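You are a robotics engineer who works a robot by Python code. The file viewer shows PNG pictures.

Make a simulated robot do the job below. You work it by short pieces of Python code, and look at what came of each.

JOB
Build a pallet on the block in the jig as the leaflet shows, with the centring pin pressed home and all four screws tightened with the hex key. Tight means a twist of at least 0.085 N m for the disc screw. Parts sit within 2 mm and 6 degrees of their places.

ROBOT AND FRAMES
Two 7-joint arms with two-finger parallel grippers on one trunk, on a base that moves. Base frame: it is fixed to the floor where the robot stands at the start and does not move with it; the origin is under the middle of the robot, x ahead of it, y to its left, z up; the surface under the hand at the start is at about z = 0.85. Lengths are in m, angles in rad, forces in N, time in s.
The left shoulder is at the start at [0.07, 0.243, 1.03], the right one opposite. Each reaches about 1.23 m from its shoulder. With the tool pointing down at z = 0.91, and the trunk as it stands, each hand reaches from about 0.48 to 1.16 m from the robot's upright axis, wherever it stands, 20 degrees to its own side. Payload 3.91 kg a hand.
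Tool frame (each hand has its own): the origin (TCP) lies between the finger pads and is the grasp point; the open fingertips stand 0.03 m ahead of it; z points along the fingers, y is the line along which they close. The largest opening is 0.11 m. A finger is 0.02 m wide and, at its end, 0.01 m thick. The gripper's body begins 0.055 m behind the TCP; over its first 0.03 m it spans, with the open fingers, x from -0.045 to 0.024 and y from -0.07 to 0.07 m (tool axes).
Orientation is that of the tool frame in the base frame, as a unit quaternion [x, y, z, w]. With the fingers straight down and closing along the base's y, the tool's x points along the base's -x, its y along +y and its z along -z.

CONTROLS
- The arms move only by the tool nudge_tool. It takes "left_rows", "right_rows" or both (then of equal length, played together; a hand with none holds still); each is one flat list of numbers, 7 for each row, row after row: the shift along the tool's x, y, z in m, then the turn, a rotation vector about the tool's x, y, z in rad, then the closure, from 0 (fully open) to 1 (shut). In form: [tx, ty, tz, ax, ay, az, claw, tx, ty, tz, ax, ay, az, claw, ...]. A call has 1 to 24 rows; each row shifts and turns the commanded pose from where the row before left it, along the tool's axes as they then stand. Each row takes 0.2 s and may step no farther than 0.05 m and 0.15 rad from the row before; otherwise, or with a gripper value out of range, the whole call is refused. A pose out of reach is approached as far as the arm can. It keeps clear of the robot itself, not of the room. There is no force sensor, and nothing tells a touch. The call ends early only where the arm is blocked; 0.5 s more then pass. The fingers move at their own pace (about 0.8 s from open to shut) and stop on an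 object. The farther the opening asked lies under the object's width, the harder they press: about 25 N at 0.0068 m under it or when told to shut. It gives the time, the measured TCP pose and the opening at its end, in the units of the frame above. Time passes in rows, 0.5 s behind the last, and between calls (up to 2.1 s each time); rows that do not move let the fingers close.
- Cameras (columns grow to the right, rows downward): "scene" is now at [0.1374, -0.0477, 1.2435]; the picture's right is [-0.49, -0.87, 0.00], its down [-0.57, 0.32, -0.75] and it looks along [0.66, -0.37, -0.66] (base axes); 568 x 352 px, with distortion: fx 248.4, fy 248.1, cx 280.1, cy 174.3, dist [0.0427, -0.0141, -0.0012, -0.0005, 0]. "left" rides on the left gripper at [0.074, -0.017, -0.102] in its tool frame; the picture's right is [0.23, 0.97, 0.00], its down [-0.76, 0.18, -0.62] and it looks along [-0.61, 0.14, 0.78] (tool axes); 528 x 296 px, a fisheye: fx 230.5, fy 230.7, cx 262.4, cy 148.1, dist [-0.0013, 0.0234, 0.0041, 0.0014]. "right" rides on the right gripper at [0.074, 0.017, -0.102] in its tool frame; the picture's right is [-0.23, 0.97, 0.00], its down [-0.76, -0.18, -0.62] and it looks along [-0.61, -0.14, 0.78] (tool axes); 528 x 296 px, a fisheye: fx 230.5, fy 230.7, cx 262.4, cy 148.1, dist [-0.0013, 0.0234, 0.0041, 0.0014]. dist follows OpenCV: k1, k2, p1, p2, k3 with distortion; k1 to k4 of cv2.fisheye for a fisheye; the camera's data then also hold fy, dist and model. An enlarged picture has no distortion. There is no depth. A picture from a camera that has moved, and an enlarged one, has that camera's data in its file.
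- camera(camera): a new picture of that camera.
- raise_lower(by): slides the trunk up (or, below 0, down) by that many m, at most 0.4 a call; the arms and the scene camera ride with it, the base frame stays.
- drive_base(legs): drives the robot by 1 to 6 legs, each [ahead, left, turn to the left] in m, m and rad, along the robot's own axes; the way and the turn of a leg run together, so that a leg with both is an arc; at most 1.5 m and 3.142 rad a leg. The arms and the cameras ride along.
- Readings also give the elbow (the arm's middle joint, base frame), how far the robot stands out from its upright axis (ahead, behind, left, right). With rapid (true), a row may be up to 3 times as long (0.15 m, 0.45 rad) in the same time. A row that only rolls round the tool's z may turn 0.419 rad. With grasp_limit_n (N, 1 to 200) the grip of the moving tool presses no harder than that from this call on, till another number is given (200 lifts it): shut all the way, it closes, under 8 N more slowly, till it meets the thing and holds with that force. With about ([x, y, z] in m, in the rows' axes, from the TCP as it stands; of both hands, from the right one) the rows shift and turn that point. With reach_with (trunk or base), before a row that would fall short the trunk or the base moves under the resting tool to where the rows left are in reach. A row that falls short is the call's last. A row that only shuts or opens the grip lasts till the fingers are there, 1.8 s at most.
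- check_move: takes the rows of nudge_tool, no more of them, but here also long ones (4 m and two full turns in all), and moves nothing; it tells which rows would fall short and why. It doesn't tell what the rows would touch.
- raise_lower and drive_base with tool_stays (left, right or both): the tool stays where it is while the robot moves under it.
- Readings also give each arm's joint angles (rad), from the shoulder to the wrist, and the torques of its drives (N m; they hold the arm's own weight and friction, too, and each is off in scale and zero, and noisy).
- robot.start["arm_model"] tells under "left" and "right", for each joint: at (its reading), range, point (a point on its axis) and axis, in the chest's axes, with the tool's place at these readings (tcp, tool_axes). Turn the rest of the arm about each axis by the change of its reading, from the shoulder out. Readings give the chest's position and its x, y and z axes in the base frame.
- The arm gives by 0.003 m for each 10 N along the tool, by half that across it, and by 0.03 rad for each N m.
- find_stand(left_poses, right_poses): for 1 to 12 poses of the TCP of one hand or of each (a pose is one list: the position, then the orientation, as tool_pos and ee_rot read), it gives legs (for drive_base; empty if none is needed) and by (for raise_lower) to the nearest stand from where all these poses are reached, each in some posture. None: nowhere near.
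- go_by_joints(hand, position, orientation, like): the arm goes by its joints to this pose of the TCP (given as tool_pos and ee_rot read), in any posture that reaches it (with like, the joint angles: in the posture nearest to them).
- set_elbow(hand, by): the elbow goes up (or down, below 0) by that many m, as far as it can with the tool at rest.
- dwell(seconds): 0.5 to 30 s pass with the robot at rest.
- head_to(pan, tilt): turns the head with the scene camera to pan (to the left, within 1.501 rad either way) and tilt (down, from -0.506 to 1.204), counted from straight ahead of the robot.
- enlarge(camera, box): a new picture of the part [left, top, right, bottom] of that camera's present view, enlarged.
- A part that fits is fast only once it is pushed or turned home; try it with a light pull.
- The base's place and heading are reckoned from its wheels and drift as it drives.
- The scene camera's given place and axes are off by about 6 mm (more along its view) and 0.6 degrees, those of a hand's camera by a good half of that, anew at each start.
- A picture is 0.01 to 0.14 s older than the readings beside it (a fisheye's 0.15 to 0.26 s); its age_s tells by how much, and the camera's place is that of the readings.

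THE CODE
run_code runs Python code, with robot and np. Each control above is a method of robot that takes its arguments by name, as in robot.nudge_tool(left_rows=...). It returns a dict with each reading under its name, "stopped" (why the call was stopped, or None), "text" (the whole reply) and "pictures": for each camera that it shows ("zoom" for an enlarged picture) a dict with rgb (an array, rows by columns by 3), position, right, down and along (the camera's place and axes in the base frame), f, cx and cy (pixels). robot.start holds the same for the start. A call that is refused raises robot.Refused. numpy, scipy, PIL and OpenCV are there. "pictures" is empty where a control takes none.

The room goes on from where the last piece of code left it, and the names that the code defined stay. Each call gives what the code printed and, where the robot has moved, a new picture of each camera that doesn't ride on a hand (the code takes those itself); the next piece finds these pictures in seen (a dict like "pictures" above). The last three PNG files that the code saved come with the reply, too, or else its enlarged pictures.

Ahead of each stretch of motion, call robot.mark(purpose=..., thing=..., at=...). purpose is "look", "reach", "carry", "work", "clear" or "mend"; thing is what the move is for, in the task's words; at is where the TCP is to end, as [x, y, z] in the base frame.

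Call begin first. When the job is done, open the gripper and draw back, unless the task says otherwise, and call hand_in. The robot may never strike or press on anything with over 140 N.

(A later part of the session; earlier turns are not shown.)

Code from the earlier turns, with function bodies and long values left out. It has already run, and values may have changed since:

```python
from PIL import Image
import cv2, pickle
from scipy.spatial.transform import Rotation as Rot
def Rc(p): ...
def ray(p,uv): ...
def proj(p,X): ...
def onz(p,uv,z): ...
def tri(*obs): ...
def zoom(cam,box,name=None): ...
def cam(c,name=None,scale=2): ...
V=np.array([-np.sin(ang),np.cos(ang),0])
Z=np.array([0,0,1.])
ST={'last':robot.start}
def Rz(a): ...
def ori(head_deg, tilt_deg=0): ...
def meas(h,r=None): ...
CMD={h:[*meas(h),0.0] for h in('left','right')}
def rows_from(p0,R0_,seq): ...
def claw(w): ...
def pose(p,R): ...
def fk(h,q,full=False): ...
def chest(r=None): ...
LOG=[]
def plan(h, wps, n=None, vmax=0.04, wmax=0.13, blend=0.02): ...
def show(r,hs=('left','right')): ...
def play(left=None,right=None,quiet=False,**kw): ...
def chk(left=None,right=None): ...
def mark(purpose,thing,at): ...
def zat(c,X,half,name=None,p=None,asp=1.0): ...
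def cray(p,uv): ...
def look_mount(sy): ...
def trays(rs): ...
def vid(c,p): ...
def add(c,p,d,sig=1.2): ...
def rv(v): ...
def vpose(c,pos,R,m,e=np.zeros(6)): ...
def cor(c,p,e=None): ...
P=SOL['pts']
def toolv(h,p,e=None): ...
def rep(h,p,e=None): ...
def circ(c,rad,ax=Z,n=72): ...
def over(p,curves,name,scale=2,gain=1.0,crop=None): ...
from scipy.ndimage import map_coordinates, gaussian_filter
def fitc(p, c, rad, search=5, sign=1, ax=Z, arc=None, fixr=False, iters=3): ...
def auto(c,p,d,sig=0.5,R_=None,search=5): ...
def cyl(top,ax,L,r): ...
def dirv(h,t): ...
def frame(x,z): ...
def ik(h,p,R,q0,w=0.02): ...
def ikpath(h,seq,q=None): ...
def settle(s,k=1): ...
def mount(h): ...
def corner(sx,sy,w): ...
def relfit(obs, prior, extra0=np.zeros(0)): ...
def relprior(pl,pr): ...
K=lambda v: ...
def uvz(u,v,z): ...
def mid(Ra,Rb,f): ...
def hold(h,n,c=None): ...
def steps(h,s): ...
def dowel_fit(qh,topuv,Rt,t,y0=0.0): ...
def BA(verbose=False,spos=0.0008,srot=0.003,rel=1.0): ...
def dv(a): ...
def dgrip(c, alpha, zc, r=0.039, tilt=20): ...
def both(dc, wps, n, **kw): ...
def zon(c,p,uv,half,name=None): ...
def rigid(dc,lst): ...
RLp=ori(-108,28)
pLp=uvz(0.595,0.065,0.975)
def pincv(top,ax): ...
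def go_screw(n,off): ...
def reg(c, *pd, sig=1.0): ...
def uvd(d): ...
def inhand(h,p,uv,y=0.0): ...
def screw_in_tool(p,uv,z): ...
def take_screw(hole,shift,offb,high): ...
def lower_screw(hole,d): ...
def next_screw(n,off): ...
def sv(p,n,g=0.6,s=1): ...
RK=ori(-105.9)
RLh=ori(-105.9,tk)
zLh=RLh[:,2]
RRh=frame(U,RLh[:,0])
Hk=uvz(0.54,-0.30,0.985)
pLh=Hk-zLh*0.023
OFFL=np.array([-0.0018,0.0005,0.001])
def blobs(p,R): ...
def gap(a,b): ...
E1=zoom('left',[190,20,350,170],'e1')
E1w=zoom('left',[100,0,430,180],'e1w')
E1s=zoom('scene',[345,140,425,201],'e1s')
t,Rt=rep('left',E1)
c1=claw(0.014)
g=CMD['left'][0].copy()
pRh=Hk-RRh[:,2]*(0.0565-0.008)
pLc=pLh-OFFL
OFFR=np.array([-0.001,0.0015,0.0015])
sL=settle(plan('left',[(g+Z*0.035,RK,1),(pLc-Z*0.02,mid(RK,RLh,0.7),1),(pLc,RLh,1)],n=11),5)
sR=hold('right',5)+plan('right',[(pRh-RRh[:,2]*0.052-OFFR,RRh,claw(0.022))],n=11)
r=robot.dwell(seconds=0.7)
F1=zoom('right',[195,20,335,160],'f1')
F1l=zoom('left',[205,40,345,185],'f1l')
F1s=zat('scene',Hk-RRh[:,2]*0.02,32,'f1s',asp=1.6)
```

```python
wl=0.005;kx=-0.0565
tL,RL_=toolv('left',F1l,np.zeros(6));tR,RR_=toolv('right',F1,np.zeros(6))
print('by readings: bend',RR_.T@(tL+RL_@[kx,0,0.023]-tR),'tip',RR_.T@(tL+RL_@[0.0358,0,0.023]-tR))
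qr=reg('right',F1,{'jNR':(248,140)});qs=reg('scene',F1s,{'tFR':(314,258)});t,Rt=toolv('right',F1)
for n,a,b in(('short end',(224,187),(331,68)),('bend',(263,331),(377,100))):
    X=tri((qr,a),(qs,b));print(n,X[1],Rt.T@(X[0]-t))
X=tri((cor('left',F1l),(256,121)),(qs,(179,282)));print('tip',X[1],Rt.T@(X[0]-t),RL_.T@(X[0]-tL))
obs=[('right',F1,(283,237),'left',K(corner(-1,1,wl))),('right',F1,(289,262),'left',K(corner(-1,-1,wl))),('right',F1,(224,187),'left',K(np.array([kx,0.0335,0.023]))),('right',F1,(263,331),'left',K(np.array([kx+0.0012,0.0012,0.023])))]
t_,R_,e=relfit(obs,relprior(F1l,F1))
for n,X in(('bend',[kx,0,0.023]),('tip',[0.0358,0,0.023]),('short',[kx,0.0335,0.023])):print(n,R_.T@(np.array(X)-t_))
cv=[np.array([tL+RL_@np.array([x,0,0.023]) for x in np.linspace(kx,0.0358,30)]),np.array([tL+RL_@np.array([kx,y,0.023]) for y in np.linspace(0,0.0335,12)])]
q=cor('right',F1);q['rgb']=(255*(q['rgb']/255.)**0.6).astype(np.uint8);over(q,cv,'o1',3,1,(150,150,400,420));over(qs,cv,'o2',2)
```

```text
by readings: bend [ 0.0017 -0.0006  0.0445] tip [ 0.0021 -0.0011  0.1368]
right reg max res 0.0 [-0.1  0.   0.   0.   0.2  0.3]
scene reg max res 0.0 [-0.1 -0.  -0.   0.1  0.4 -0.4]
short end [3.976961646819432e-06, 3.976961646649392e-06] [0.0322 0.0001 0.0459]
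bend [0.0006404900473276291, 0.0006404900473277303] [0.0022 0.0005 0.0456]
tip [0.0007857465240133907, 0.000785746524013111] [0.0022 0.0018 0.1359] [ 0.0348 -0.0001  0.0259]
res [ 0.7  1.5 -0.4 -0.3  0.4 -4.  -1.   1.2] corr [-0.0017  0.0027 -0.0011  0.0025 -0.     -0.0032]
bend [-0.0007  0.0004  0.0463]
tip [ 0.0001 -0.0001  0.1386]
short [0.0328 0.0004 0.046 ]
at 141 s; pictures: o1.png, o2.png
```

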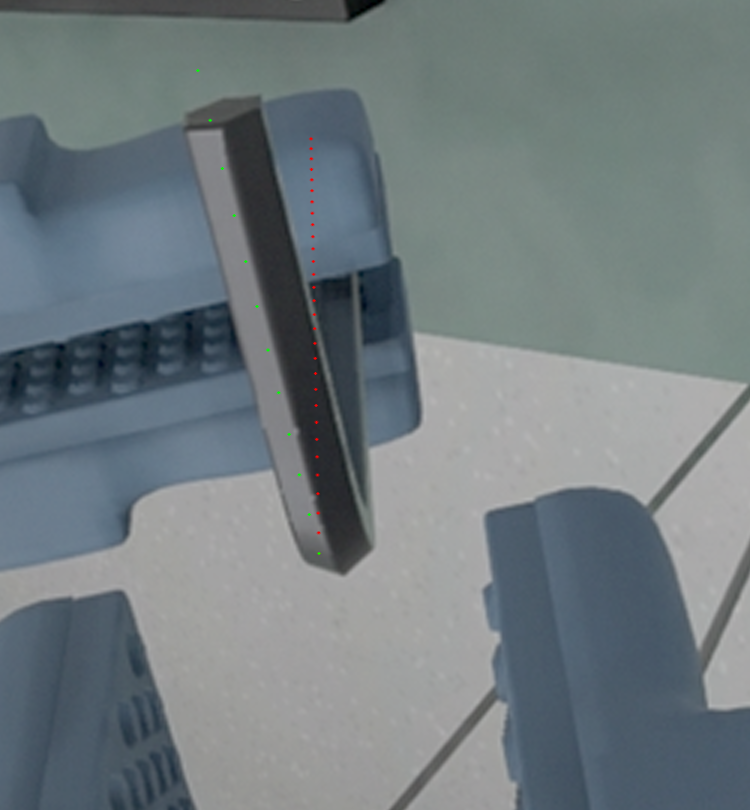

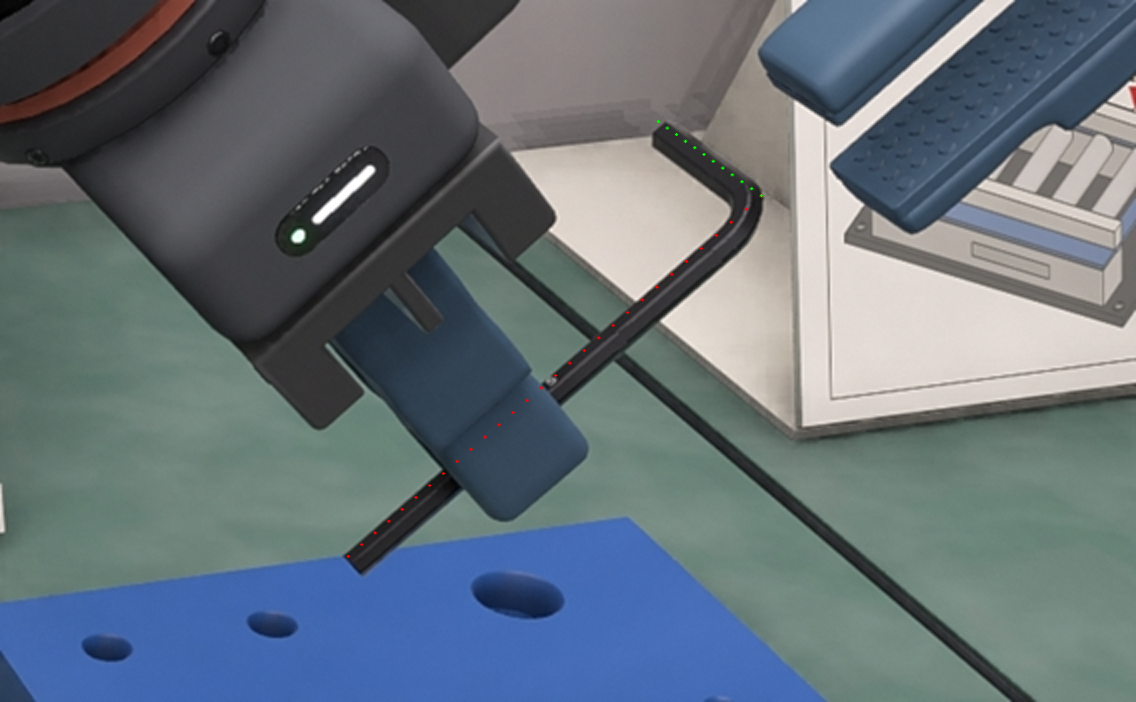

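```python
g0=CMD['right'][0].copy();g=g0+RRh@np.array([0,0.0004,0.054]);c1=claw(0.014)
mark('reach','hex key',g)
r=play(right=[(g0+(g-g0)*f,RRh,c1) for f in(0.12,0.4,0.7,0.92,1,1,1,1)])
F2=zoom('right',[205,50,335,190],'f1');F2s=zat('scene',Hk-RRh[:,2]*0.02,32,'f1s',asp=1.6)
```

```text
right pos [ 0.4293 -0.4681  1.0182] err mm [0.2 1.8 2.1] rot err [-0.0013  0.004   0.001 ] w 0.0136 
   q [-0.771, 1.246, 1.25, 2.316, 2.236, -1.468, -2.264] tau [5.92, 29.33, 14.77, -1.26, 0.62, 0.68, 0.07]
t 142.4 stopped None chest [0.0058, -0.006, 1.0298]
at 142 s; pictures: scene, f1.png, f1s.png
```

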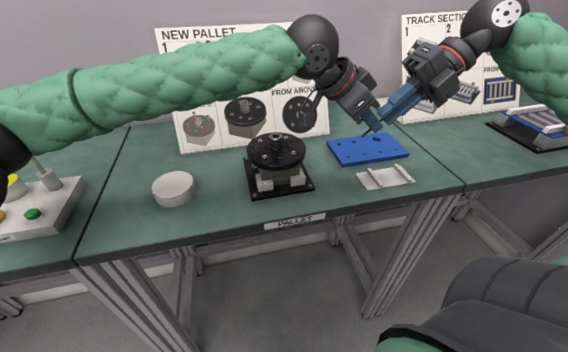

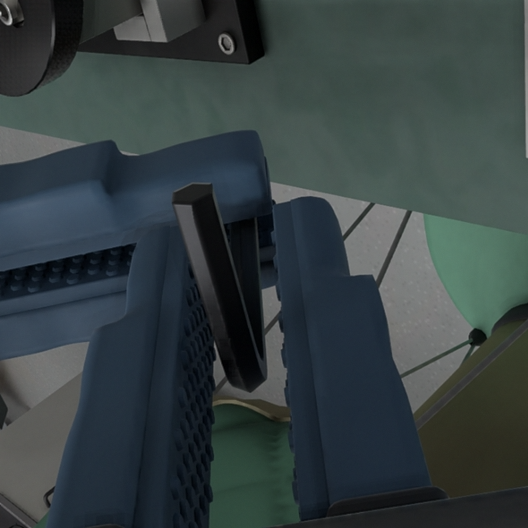

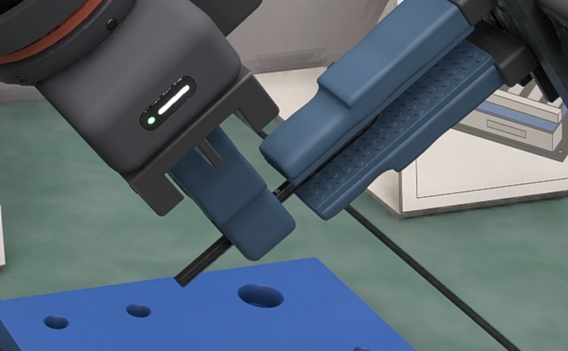

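```python
for uv in((194,193),(245,378)):
    o,d=inhand('right',F2,uv);print(o+d*(-0.0072-o[2])/d[2])
r=play(right=hold('right',1,1.0),grasp_limit_n=200)
if 0.002<r['right_width']<0.0065:
    HANDOVER={'left':[CMD['left'][0].copy(),RLh],'right':[CMD['right'][0].copy(),RRh]}
    mark('clear','hex key',CMD['left'][0]-zLh*0.03)
    r=play(left=hold('left',1,claw(0.02)))
    F3=zoom('right',[205,50,335,190],'f1');F3s=zat('scene',Hk-RRh[:,2]*0.02,32,'f1s',asp=1.6);show(r)
```

```text
[ 0.0313  0.0006 -0.0072]
[ 0.001   0.0004 -0.0072]
right pos [ 0.428  -0.4682  1.0176] err mm [-1.1  1.7  1.5] rot err [0.0023 0.0034 0.0012] w 0.0045 
   q [-0.771, 1.244, 1.248, 2.316, 2.236, -1.466, -2.267] tau [6.77, 28.01, 15.33, -0.2, 0.55, 0.6, 0.01]
t 143.2 stopped None chest [0.0059, -0.0059, 1.0298]
left pos [ 0.443  -0.4194  1.0012] err mm [-0.4  1.9  0.9] rot err [ 0.0048  0.002  -0.0016] w 0.0199 
   q [1.587, -0.035, -1.368, 1.883, 1.581, -0.976, 0.089] tau [40.24, 1.54, 12.05, -0.72, -0.26, 0.59, -0.19]
t 144.0 stopped None chest [0.0058, -0.006, 1.0298]
left pos [ 0.443  -0.4194  1.0012] err mm [-0.4  1.9  0.9] rot err [ 0.0048  0.002  -0.0016] w 0.0199 
   q [1.587, -0.035, -1.368, 1.883, 1.581, -0.976, 0.089] tau [40.24, 1.54, 12.05, -0.72, -0.26, 0.59, -0.19]
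right pos [ 0.4279 -0.4682  1.0175] err mm [-1.2  1.7  1.4] rot err [ 0.0006  0.0045 -0.0008] w 0.0045 
   q [-0.771, 1.244, 1.25, 2.316, 2.236, -1.468, -2.265] tau [6.14, 29.21, 15.35, -1.13, 0.7, 0.79, 0.1]
t 144.0 stopped None chest [0.0058, -0.006, 1.0298]
at 144 s; pictures: scene, f1.png, f1s.png
```

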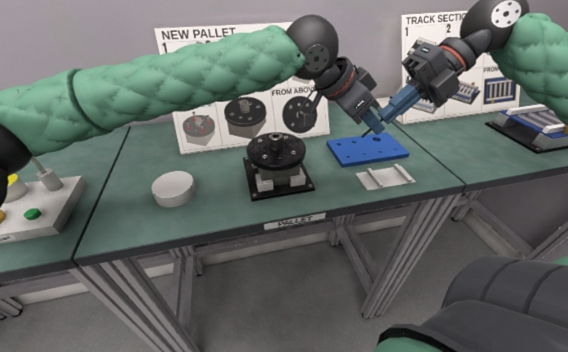

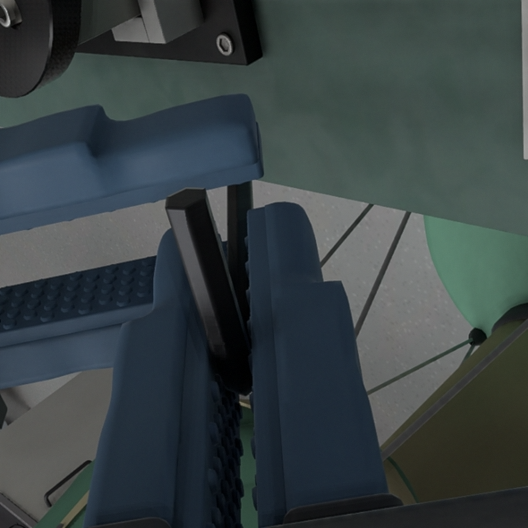

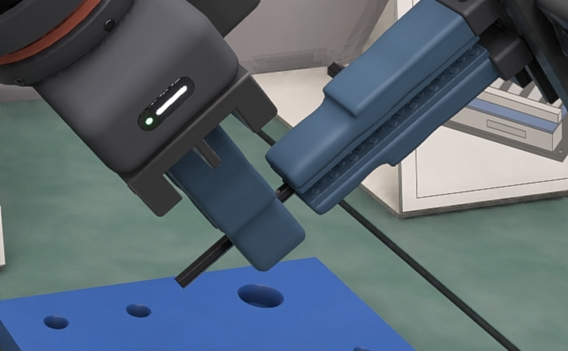

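```python
TIP=np.array([0.0,0.0,0.0853]);OFFB=np.array([-0.002,0.0018,0.001])
g=CMD['left'][0].copy()
sL=settle(plan('left',[(g-zLh*0.035,RLh,claw(0.02)),(uvz(0.57,-0.1,1.05),ori(-107,36),claw(0.06)),(pLp+Z*0.02-V*0.03,RLp,0),(pLp,RLp,0)],n=15,blend=0.012),6)
Rs=ori(200);tg=P['FnR']+Z*0.010-Rs@TIP-OFFB
sR=hold('right',6)+plan('right',[(tg+Z*0.03-V*0.03,mid(RRh,Rs,0.92),1),(tg,Rs,1)],n=15)
print(steps('left',sL),steps('right',sR),np.round([gap(a,b) for a,b in zip(sL,sR)],3));print('tip z',np.round([(p+R@TIP)[2] for p,R,c in sR],3))
chk(left=sL,right=sR)
mark('carry','hex key',tg)
r=play(left=sL,right=sR);r=robot.dwell(seconds=0.7);ST['last']=r;print(r['text'])
G1=zoom('right',[190,10,350,150],'g1');G1s=zoom('scene',[243,122,315,172],'g1s');G1l=zoom('left',[195,115,300,190],'g1l')
```

```text
(np.float64(0.03), np.float64(0.029)) (np.float64(0.021), np.float64(0.084)) [-0.021 -0.01   0.018  0.048  0.079  0.109  0.137  0.158  0.171  0.184  0.199  0.214  0.229  0.232  0.219  0.2    0.182  0.162  0.137  0.12   0.114]
tip z [0.956 0.956 0.956 0.956 0.956 0.956 0.956 0.955 0.955 0.955 0.955 0.956 0.957 0.958 0.96  0.962 0.964 0.963 0.951 0.941 0.937]
every row is in reach
left pos [ 0.5876 -0.0982  0.978 ] err mm [-2.4  2.3  3. ] rot err [ 0.0013 -0.0014 -0.0015] w 0.11 
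   q [1.559, 0.506, -1.312, 2.049, 1.829, -1.337, -0.337] tau [41.9, 0.03, 11.02, -2.71, 0.13, 0.7, -0.15]
right pos [ 0.5021 -0.2802  1.0237] err mm [-0.8  2.5  1.5] rot err [0.0056 0.003  0.0049] w 0.0045 
   q [-0.827, 1.988, 1.208, 2.363, 1.998, -1.592, -2.334] tau [28.97, 18.78, 14.91, -7.03, 0.19, 0.12, 0.18]
t 148.7 stopped None chest [0.0069, -0.0024, 1.0298]
t: 149.4
left_tool_pos: [0.5883, -0.0985, 0.9763]
left_ee_rot: [0.786, 0.57, -0.195, 0.142]
left_width: 0.11
left_joint angles: [1.557, 0.506, -1.312, 2.047, 1.829, -1.337, -0.337]
left_joint torques: [42.21, 1.06, 10.0, -2.74, 0.07, 0.84, -0.35]
left_elbow: [0.5612, 0.4702, 1.0317]
right_tool_pos: [0.5036, -0.2816, 1.0245]
right_ee_rot: [0.984, 0.176, -0.001, -0.003]
right_width: 0.0045
right_joint angles: [-0.827, 1.986, 1.208, 2.363, 1.998, -1.592, -2.335]
right_joint torques: [27.13, 18.66, 15.12, -6.84, 0.24, 0.02, 0.1]
right_elbow: [0.2651, -0.7245, 1.1927]
trunk travel left (down, up): [-0.475, 0.465]
robot x, y, heading: [0.0026, -0.0006, 0.002]
stands out: [0.674, 0.27, 0.555, 0.81]
chest position: [0.0071, -0.0025, 1.0298]
chest axes: [[1.0, 0.0001, -0.0083], [0.0, 1.0, 0.0023], [0.0083, -0.0023, 1.0]]
head pan, tilt: [-0.51, 0.709]
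at 149 s; pictures: scene, g1.png, g1s.png, g1l.png
```

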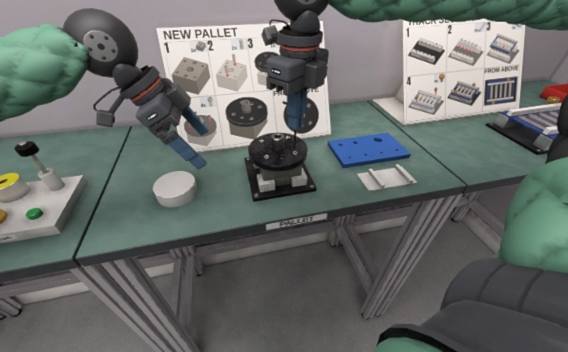

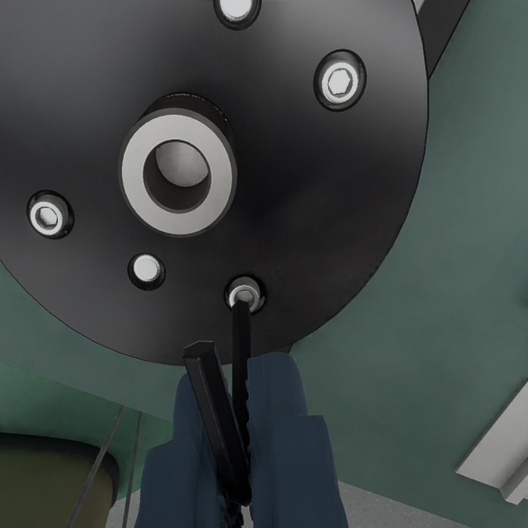

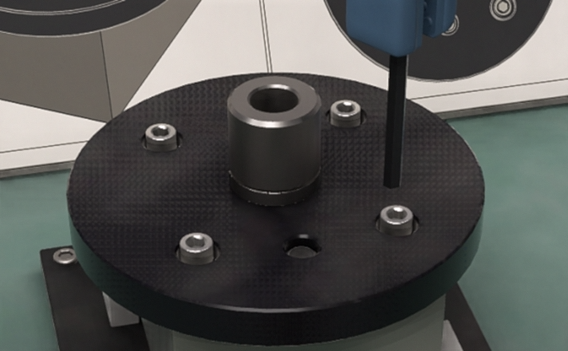

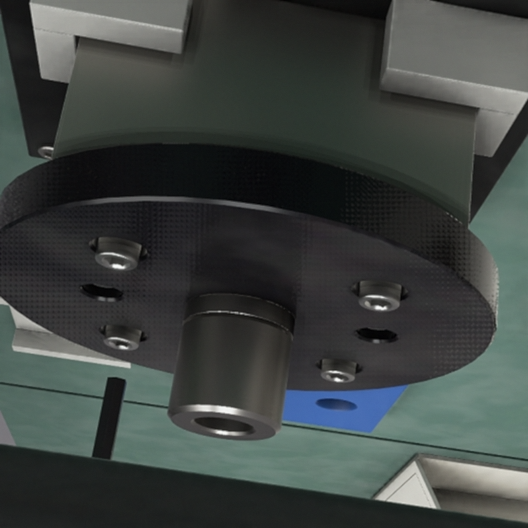

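```python
Gz=zon('right',G1,(244,298),12);Gl=zon('left',G1l,(119,355),14);Gs=zon('scene',G1s,(394,200),9)
def mosaic(ps,n,g=0.6):
    ims=[cv2.resize((255*(p['rgb']/255.)**g).astype(np.uint8),None,fx=1,fy=1) for p in ps];h=max(i.shape[0] for i in ims)
    Image.fromarray(np.hstack([np.pad(i,((0,h-i.shape[0]),(0,0),(0,0))) for i in ims])).save(n+'.png')
sv(Gz,'gz',0.6,2);sv(Gl,'gl',0.6,2);sv(Gs,'gs',0.6,2)
Gn={'fR':zon('right',G1,(340,80),12),'nL':zon('right',G1,(49,214),12),'fL':zat('right',P['FfL'],12)}
```

```text
Traceback (most recent call last):
  File "code97", line 7, in <module>
    Gn={'fR':zon('right',G1,(340,80),12),'nL':zon('right',G1,(49,214),12),'fL':zat('right',P['FfL'],12)}
                                                                               ~~~^^^^^^^^^^^^^^^^^^^^^
  File "code13", line 5, in zat
    return zoom(c,[max(0,u-half*asp),max(0,v-half),min(W,u+half*asp),min(Hh,v+half)],name)
  File "code4", line 33, in zoom
    z=robot.enlarge(camera=cam,box=[int(round(x)) for x in box])['pictures']['zoom']
      ~~~~~~~~~~~~~^^^^^^^^^^^^^^^^^^^^^^^^^^^^^^^^^^^^^^^^^^^^^
Refused: the box must be [left, top, right, bottom]
at 149 s; pictures: gz.png, gl.png, gs.png
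```

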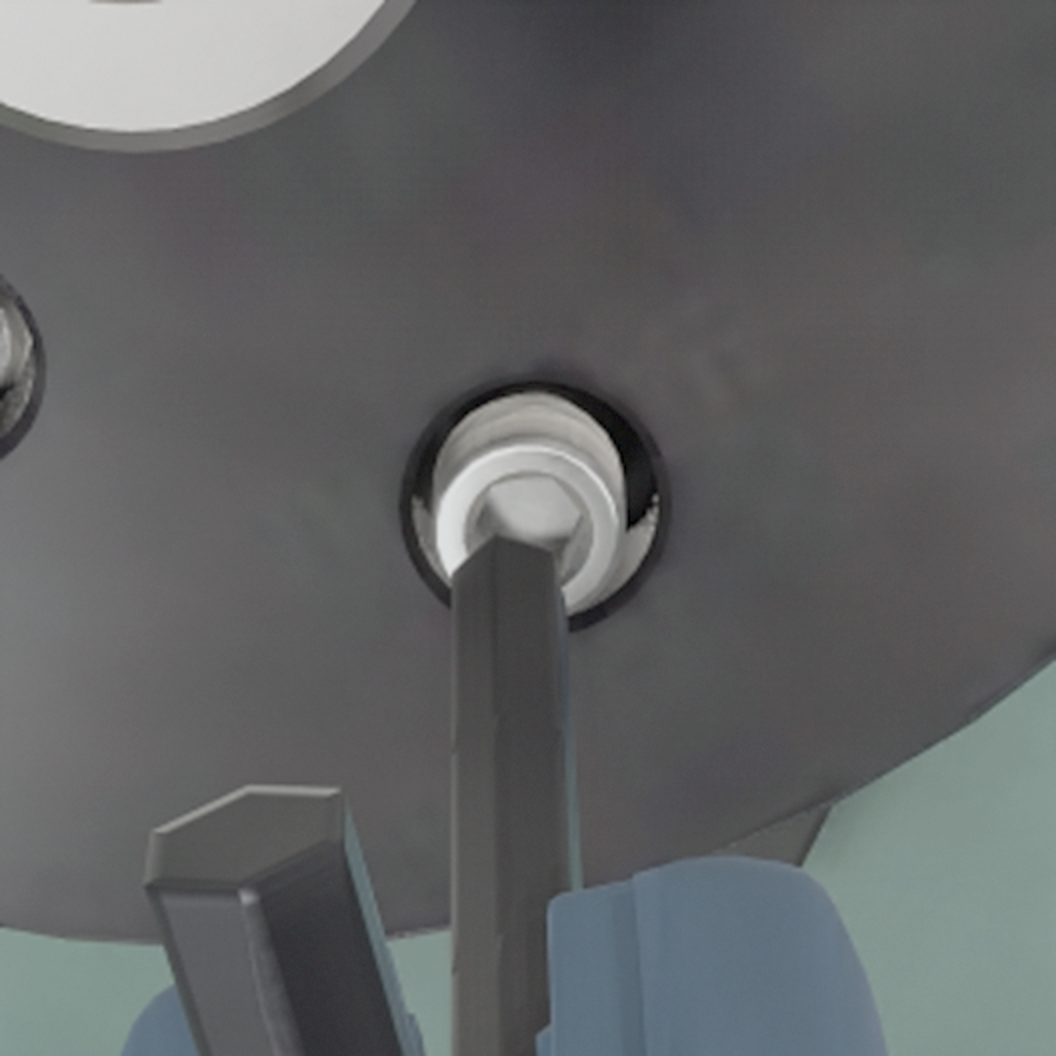

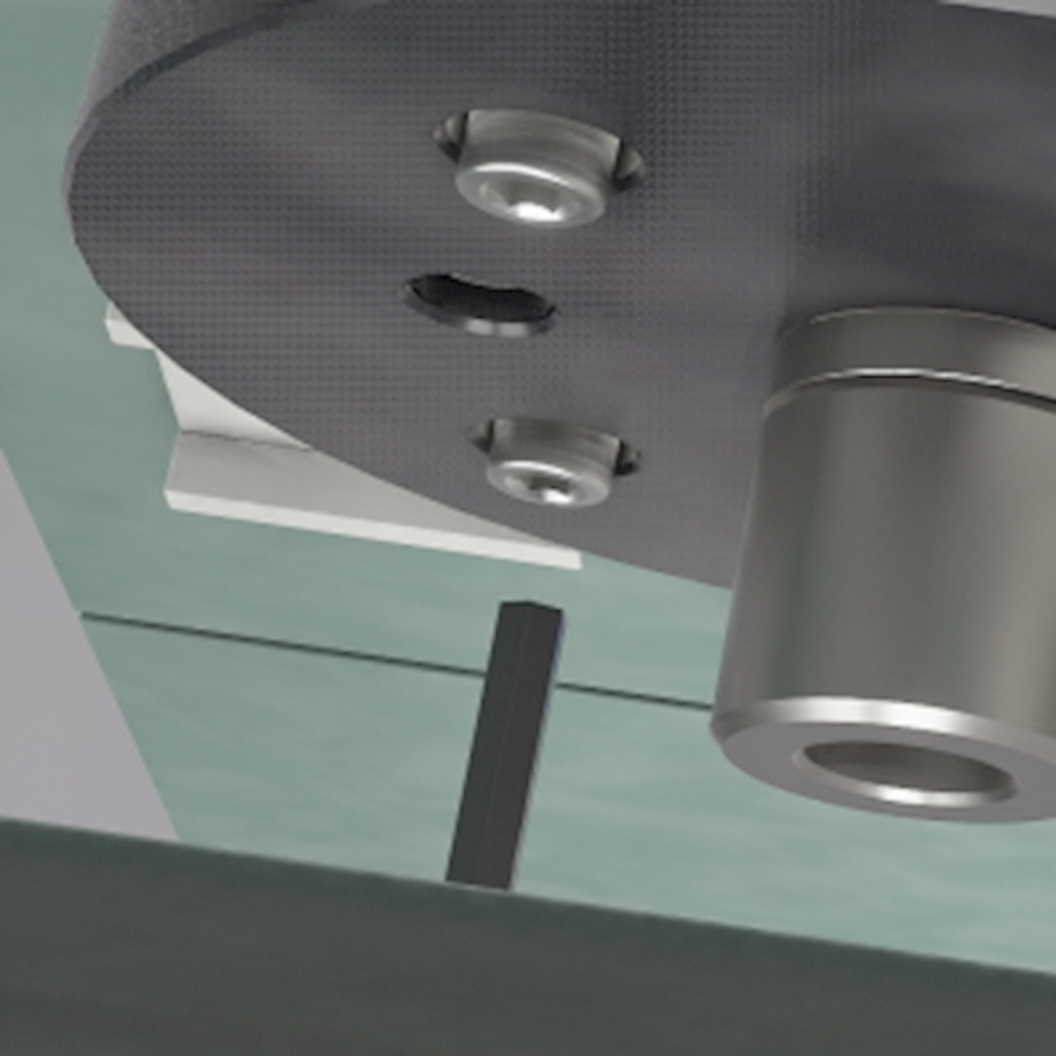

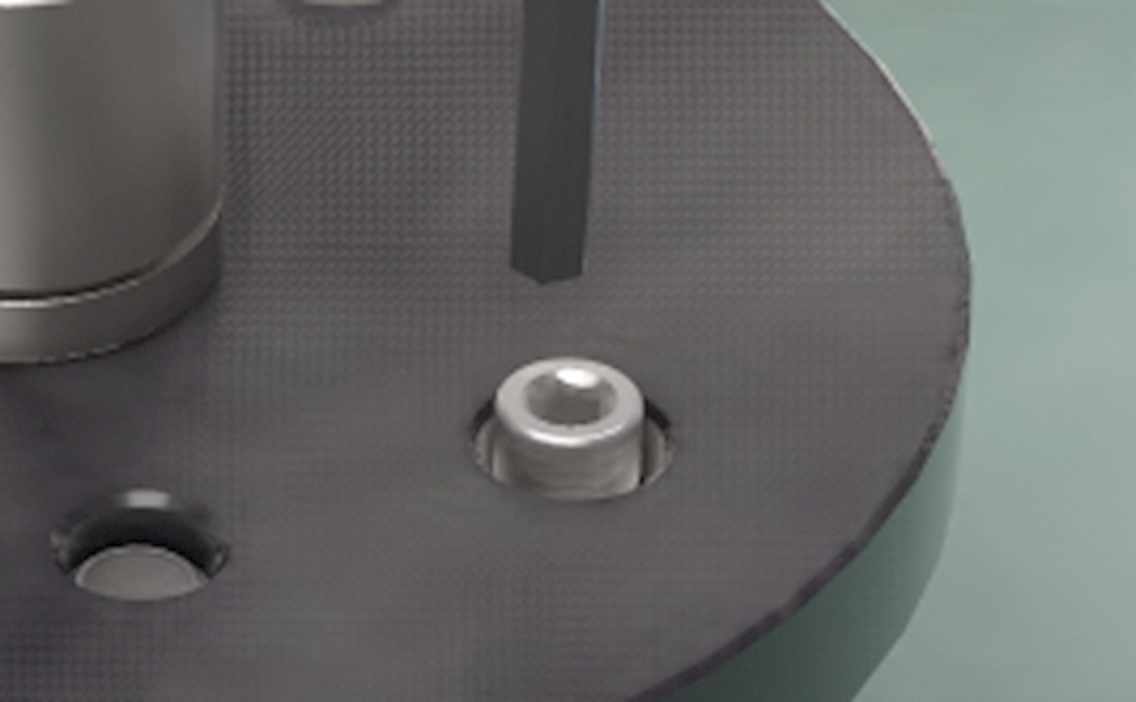

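```python
Gn={'fR':zon('right',G1,(340,80),12),'nL':zon('right',G1,(49,214),12),'nR':Gz}
add('right',G1,{'FfR':(340,80),'FnL':(50,214),'FnD':(146,271),'qT':(178,177)},1.0);add('right',Gz,{'FnR':(267,253),'tp0':(255,293.5),'hnR':(264.5,264.5)},1.5)
add('left',Gl,{'FnL':(269,76),'FnD':(239,152),'FnR':(277.5,224),'qT':(452,385),'tp0':(266,305),'hnR':(274.5,241.5)},1.5);add('left',G1l,{'FfL':(379,289),'FfD':(377,335),'FfR':(339,367)},1.5)
add('scene',Gs,{'FnR':(286,221.5),'FnD':(70.5,273),'tp0':(273.5,131.5),'hnR':(285,199)},1.5);add('scene',G1s,{'qT':(274,97),'jFL':(64,256),'FnL':(198,250)},1.2)
BA();t,Rt=rep('right',G1)
print('tip-head',uvd(P['tp0']-P['hnR']),'head-hole',uvd(P['hnR']-P['FnR']),'tip in tool',Rt.T@(P['tp0']-t))
def rect(q,c,half=0.008,n=400):
    # top view: picture right = base +x, up = base +y
    a=np.linspace(-half,half,n);X=np.stack([c[0]+a[None,:]+0*a[:,None],c[1]-a[:,None]+0*a[None,:],c[2]+np.zeros((n,n))],-1).reshape(-1,3)
    uv=proj(q,X).reshape(n,n,2).astype(np.float32);return cv2.remap(q['rgb'],uv[...,0],uv[...,1],cv2.INTER_CUBIC)
def hexang(q,c,rad=0.00275):
    g=gaussian_filter(q['rgb'].astype(float).mean(2),0.7);th=np.radians(np.arange(0,60,1.));best=[]
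    for a in th:
        sc=0
        for k in range(6):
            n=np.array([np.cos(a+np.pi/6+k*np.pi/3),np.sin(a+np.pi/6+k*np.pi/3),0]);tt=np.cross(Z,n);X=c+n*rad+np.outer(np.linspace(-.0012,.0012,9),tt)
            u1,u2=proj(q,X+n*.00015),proj(q,X-n*.00015);sc+=abs((map_coordinates(g,u1.T[::-1],order=1)-map_coordinates(g,u2.T[::-1],order=1)).mean())
        best.append(sc)
    return np.degrees(th[np.argmax(best)]),round(max(best)/np.mean(best),2)
ims=[]
for n,p in Gn.items():
    q=cor('right',p);c=P['F'+n]+Z*(P['hnR']-P['FnR'])[2];c=P['hnR'] if n=='nR' else fitc(q,c,0.0033,7,sign=0)[0];ims.append(rect(q,c));print(n,uvd(c-P['F'+n]),[hexang(q,c,r_) for r_ in(0.0025,0.0027,0.0029)])
ims.append(rect(cor('right',Gz),P['tp0']))
Image.fromarray((255*(np.vstack([np.hstack(ims[:2]),np.hstack(ims[2:])])/255.)**0.8).astype(np.uint8)).save('o1.png')
```

```text
rms 0.47 bad []
tool by view [ 0.5016 -0.2802  1.0233] minus cmd mm [-1.3  2.5  1.1] rot [0.0052 0.0036 0.0034] tip [ 0.5015 -0.28    0.9933]
tip-head [ 0.82  1.53 10.72] head-hole [0.03 0.28 3.36] tip in tool [ 0.0008 -0.0001  0.0814]
fR [-0.32  0.29  3.36] [(np.float64(49.0), np.float64(1.18)), (np.float64(42.0), np.float64(1.37)), (np.float64(59.00000000000001), np.float64(1.13))]
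nL [-0.17  0.34  3.36] [(np.float64(3.0000000000000004), np.float64(1.09)), (np.float64(43.0), np.float64(1.27)), (np.float64(31.0), np.float64(1.09))]
nR [0.03 0.28 3.36] [(np.float64(45.0), np.float64(1.21)), (np.float64(57.00000000000001), np.float64(1.43)), (np.float64(48.00000000000001), np.float64(1.15))]
at 149 s; pictures: o1.png
```

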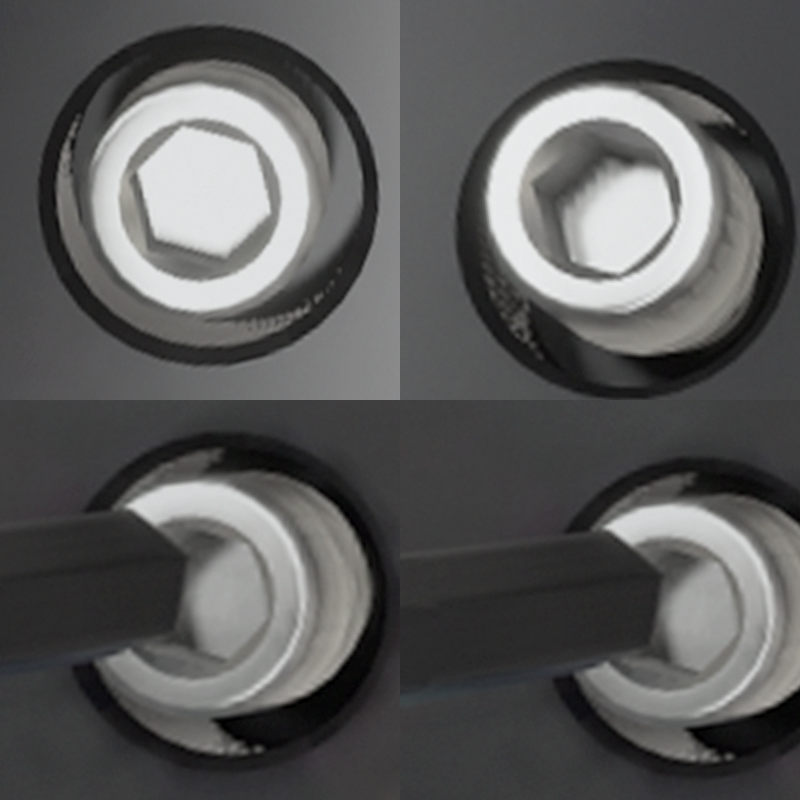

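```python
TIP=np.array([0.0008,-0.0001,0.0814])
KS={'h':200.0}
def tipcmd(): return CMD['right'][0]+CMD['right'][1]@TIP
def kp(tip,h): R=ori(h);return (tip-R@TIP,R,1.0)
def kmove(lst,dw=0.6,quiet=False):
    r=play(right=[kp(t,h) for t,h in lst],quiet=True);KS['h']=lst[-1][1]
    if dw: r=robot.dwell(seconds=dw);ST['last']=r
    if not quiet:
        p,R=meas('right',r);print('h',KS['h'],'err',np.round((p-CMD['right'][0])*1e3,1),'w',r['right_width'],'q7',r['right_joint angles'][6],'tau7',r['right_joint torques'][6],'t',r['t'],r['stopped'])
    return r
def three(n,name='o1'):
    X=P['F'+n]+Z*0.004
    pr=zat('right',X,12);pl=zat('left',X,12);ps=zat('scene',X,8)
    out=[]
    for c,p,hw in(('right',pr,100),('left',pl,80),('scene',ps,60)):
        u,v=proj(cor(c,p),X)[0];x0,y0=int(u)-hw,int(v)-hw;k=440/(2*hw)
        im=cv2.warpAffine(p['rgb'],np.array([[k,0,-x0*k+(k-1)/2],[0,k,-y0*k+(k-1)/2]]),(440,440),flags=cv2.INTER_CUBIC)
        q=dict(p);q.update(rgb=im,f=p['f']*k,cx=(p['cx']-x0)*k+(k-1)/2,cy=(p['cy']-y0)*k+(k-1)/2);out.append(q)
    if name: mosaic(out,name,0.65)
    return out
t0=tipcmd();t1=t0-(P['tp0']-P['hnR'])+Z*0.0013
mark('work','near right screw',t1-Z*0.004+Z*0.0814)
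r=kmove([(t0+(t1-t0)*f,200-24*a) for f,a in((0.25,0.3),(0.6,0.62),(0.87,0.9),(1,1))])
V3=three('nR')
```

```text
h 176 err [-0.7  1.7  2.8] w 0.0045 q7 -1.916 tau7 0.11 t 151.2 None
at 151 s; pictures: scene, o1.png
```

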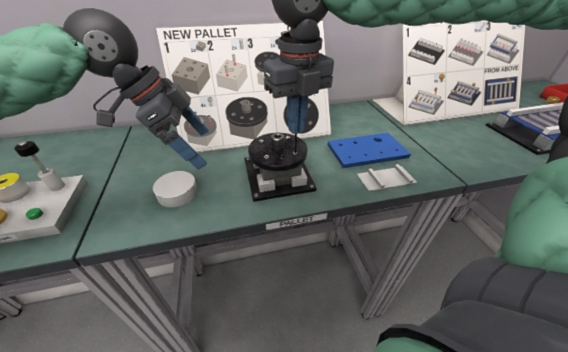

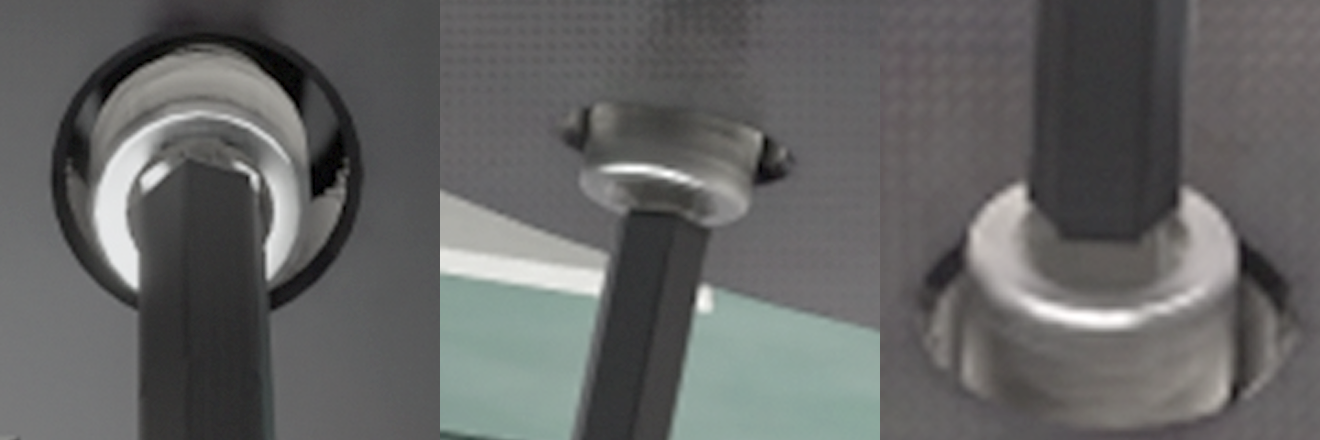

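```python
def off3(V3,tip,head,n):
    # tip, head: pixel pairs in the mosaic for (right, left, scene), None where not read
    X=P['F'+n]+Z*0.003;A=[];b=[]
    for i,c in enumerate(('right','left','scene')):
        if tip[i] is None: continue
        q=cor(c,V3[i]);J=np.array([(proj(q,X+e*1e-3)-proj(q,X))[0] for e in np.eye(3)]).T;A.append(J);b.append(np.array(tip[i],float)-head[i])
    x,res=np.linalg.lstsq(np.vstack(A),np.concatenate(b),rcond=None)[:2];print('offset uvz',uvd(x*1e-3),'res',np.round(np.vstack(A)@x-np.concatenate(b),1));return x*1e-3
d=off3(V3,[(202,226),(668,224),(1102,207)],[(201,213),(666,196),(1103,249)],'nR')
t0=tipcmd()-d*[1,1,0];zt=t0[2]-d[2]
r=kmove([(t0-Z*f,176) for f in(0.001,0.002,0.0035,0.005)])
V3=three('nR')
```

```text
offset uvz [0.24 0.01 1.71] res [-0.9 -2.7 -3.4  0.5  0.7 -0.2]
h 176 err [0.5 1.6 4.7] w 0.0045 q7 -1.916 tau7 0.04 t 152.7 None
at 153 s; pictures: scene, o1.png
```

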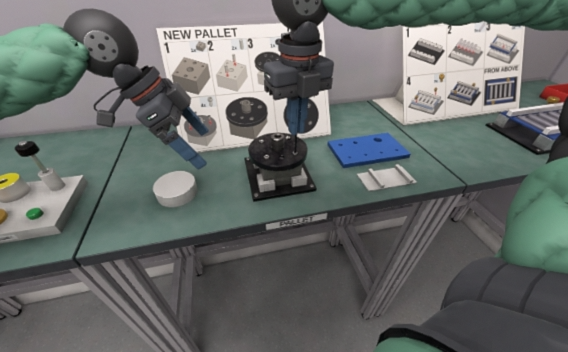

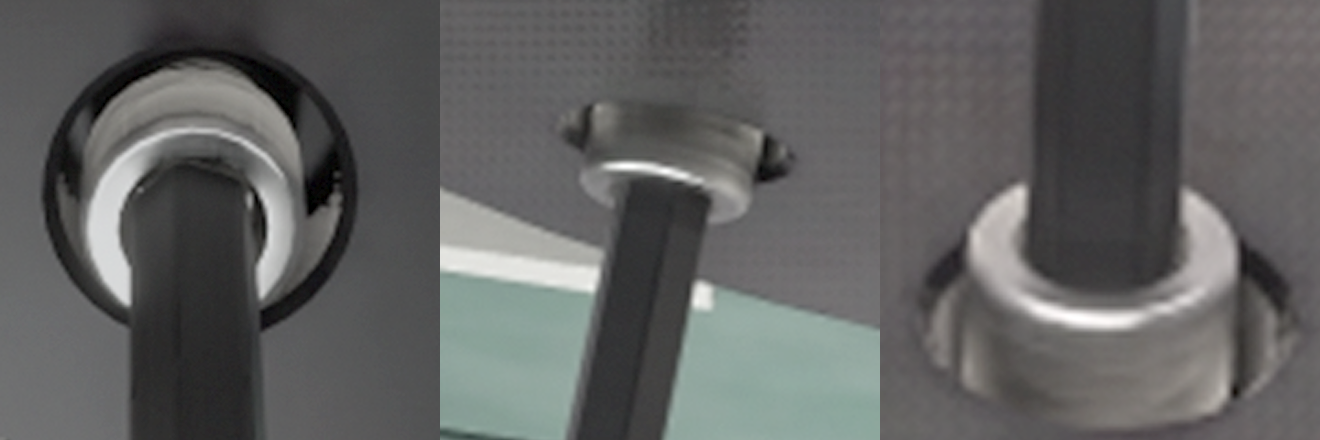

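```python
t0=tipcmd()
r=kmove([(t0,176-a) for a in(4,8,12,16)])
V3=three('nR')
```

```text
h 160 err [0.1 2.8 3.6] w 0.0045 q7 -1.642 tau7 0.06 t 154.5 None
at 154 s; pictures: scene, o1.png
```

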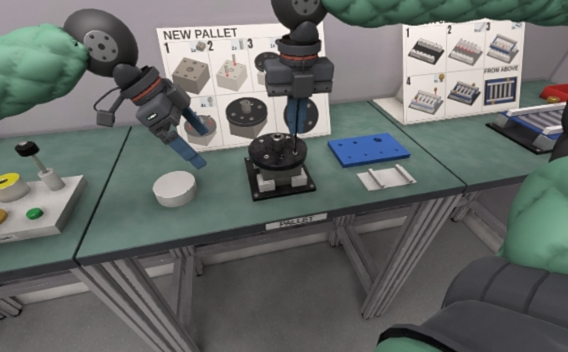

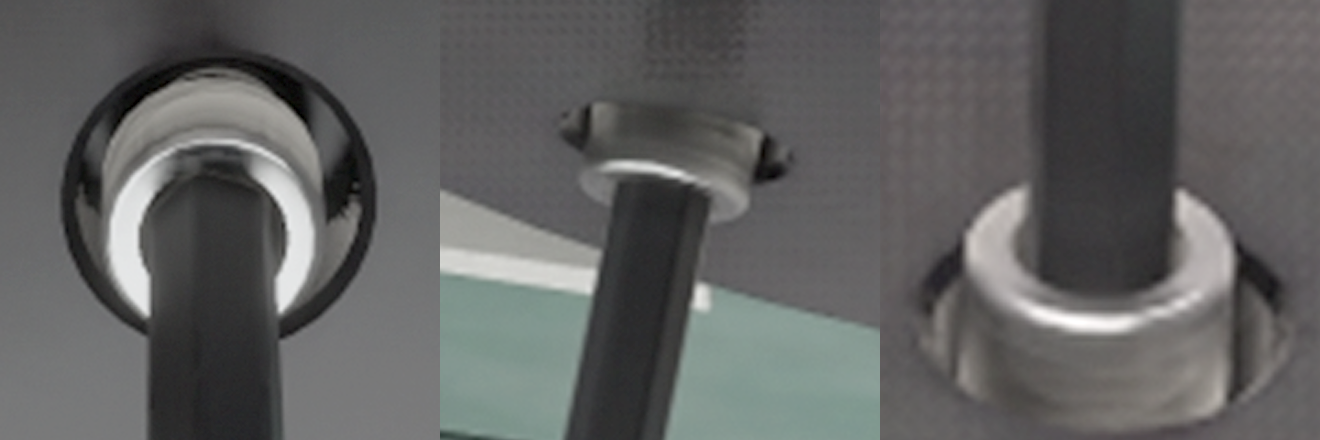

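```python
def depth(p,uv):
    o,d=inhand('right',p,uv);X=o+d*(TIP[0]-o[0])/d[0];return np.round((TIP-X)[1:]*1e3,2)
o,d=inhand('right',Gz,(255,293.5));print(o+d*(TIP[2]-o[2])/d[2])
print(depth(V3[0],(213,240)))
def keycv(q,t,Rt):
    hx=lambda z:np.array([t+Rt@(TIP+np.array([0.00289*np.cos(a),0.00289*np.sin(a),z])) for a in np.radians(np.arange(0,360,60))])
    return [hx(0),hx(-0.003)]
q=cor('right',V3[0]);t,Rt=toolv('right',V3[0]);q['rgb']=(255*(q['rgb']/255.)**0.5).astype(np.uint8)
over(q,keycv(q,t,Rt)+[circ(t+Rt@(TIP-[0,0,0.001]),0.0046,n=40)],'o1',2)
```

```text
[ 0.0007 -0.      0.0814]
[-0.33  1.45]
at 154 s; pictures: o1.png
```

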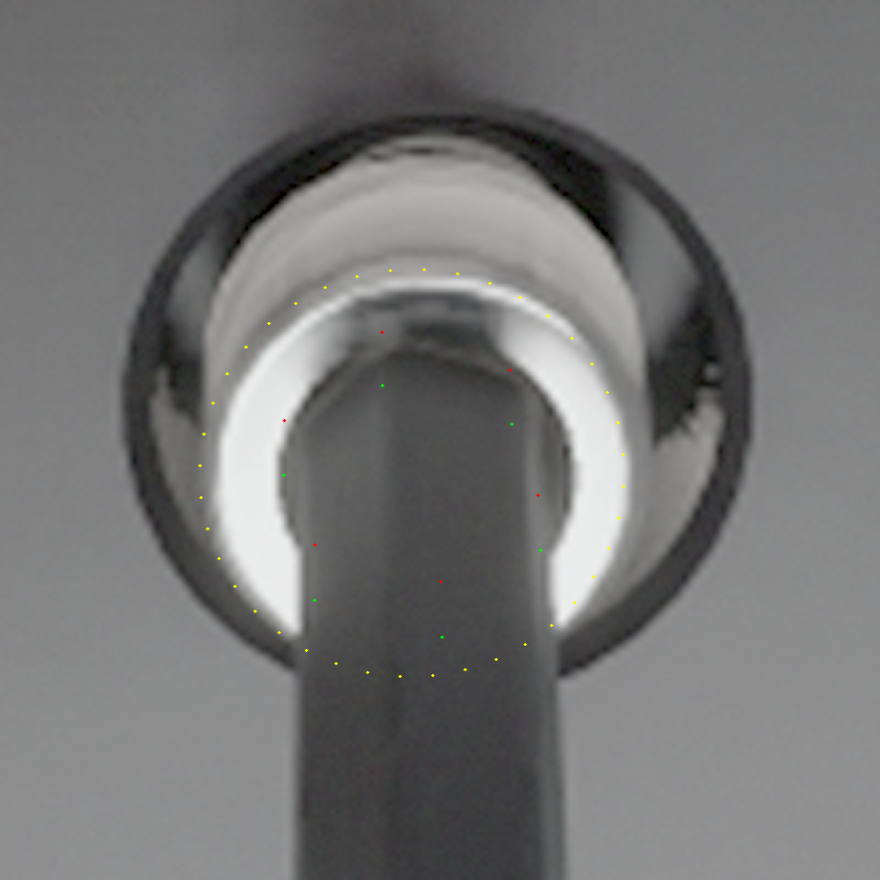

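```python
def roll_list(deg,vmax=22,ramp=2.0):
    n=max(1,int(np.ceil(abs(deg)/vmax+ramp-0.5)));k=np.arange(n)+0.5;v=np.minimum(1,np.minimum(k,n-k)/ramp);v=v/v.sum()*deg
    return list(v) if abs(v).max()<23.9 else roll_list(deg,vmax-1,ramp)
def kplay(rows,dw=0.0,quiet=False):
    # rows: (shift of the key's tip in the base frame, clockwise turn in degrees); played about the tip
    tip=tipcmd();h=KS['h'];flat=[]
    for d,a in rows:
        flat+=list(ori(h).T@np.array(d,float))+[0,0,np.radians(a),1.0];tip=tip+d;h-=a
    r=robot.nudge_tool(right_rows=[float(x) for x in flat],about=[float(x) for x in TIP]);ST['last']=r;LOG.append(r)
    if r['stopped']: print(r['text'])
    KS['h']=h;CMD['right']=list(kp(tip,h))
    if dw: r=robot.dwell(seconds=dw);ST['last']=r
    if not quiet:
        p,R=meas('right',r);print('h',round(h,1),'err',np.round((p-CMD['right'][0])*1e3,1),'rot',np.round(Rot.from_matrix(R@CMD['right'][1].T).as_rotvec(),3),'w',r['right_width'],'q7',r['right_joint angles'][6],'tau7',r['right_joint torques'][6],'t',r['t'],r['stopped'])
    return r
O3=np.zeros(3)
r=kplay([(-Z*0.0008,5)]+[(O3,a) for a in roll_list(115)],dw=0.5)
V3=three('nR')
```

```text
h 40.0 err [-0.3  2.4  3.4] rot [-0.007  0.008 -0.   ] w 0.0045 q7 0.421 tau7 -0.04 t 157.0 None
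at 157 s; pictures: scene, o1.png
```

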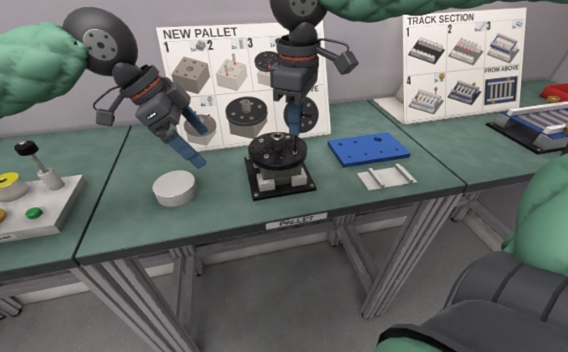

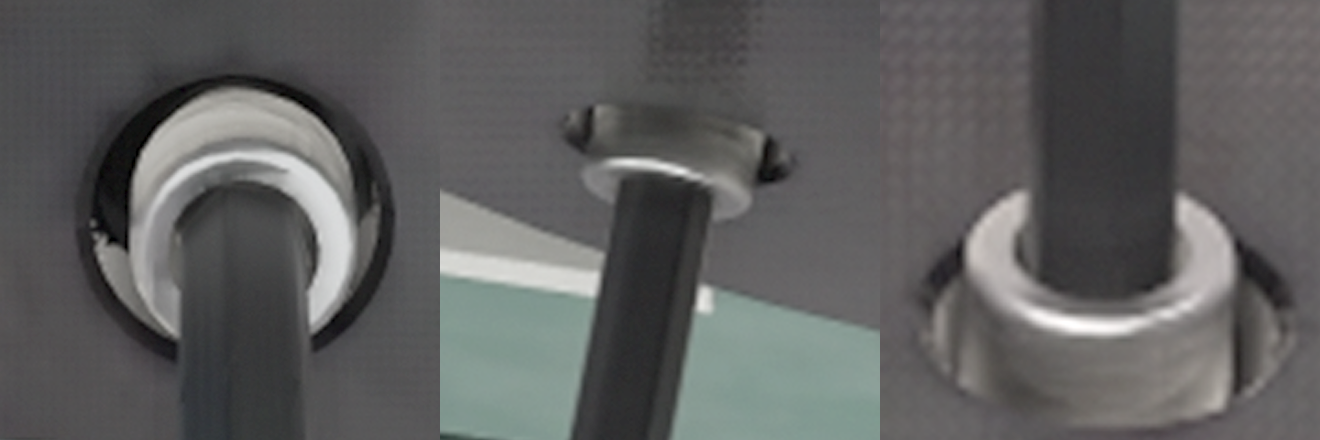

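```python
r=kplay([(O3,a) for a in roll_list(128)],dw=0.5)
Va=three('nR','o1');print(depth(Va[0],(220,220)))
r=kplay([(Z*0.002,-2),(Z*0.003,0),(O3,0)]+[(O3,-a) for a in roll_list(301)],dw=0.6)
V3=three('nR','o2')
```

```text
h -88.0 err [1.1 2.5 3.1] rot [-0.003  0.011  0.002] w 0.0045 q7 2.574 tau7 0.0 t 159.4 None
[0.26 3.91]
h 215.0 err [-0.2  3.1  2.4] rot [0. 0. 0.] w 0.0045 q7 -2.595 tau7 -0.02 t 164.1 None
at 164 s; pictures: scene, o1.png, o2.png
```

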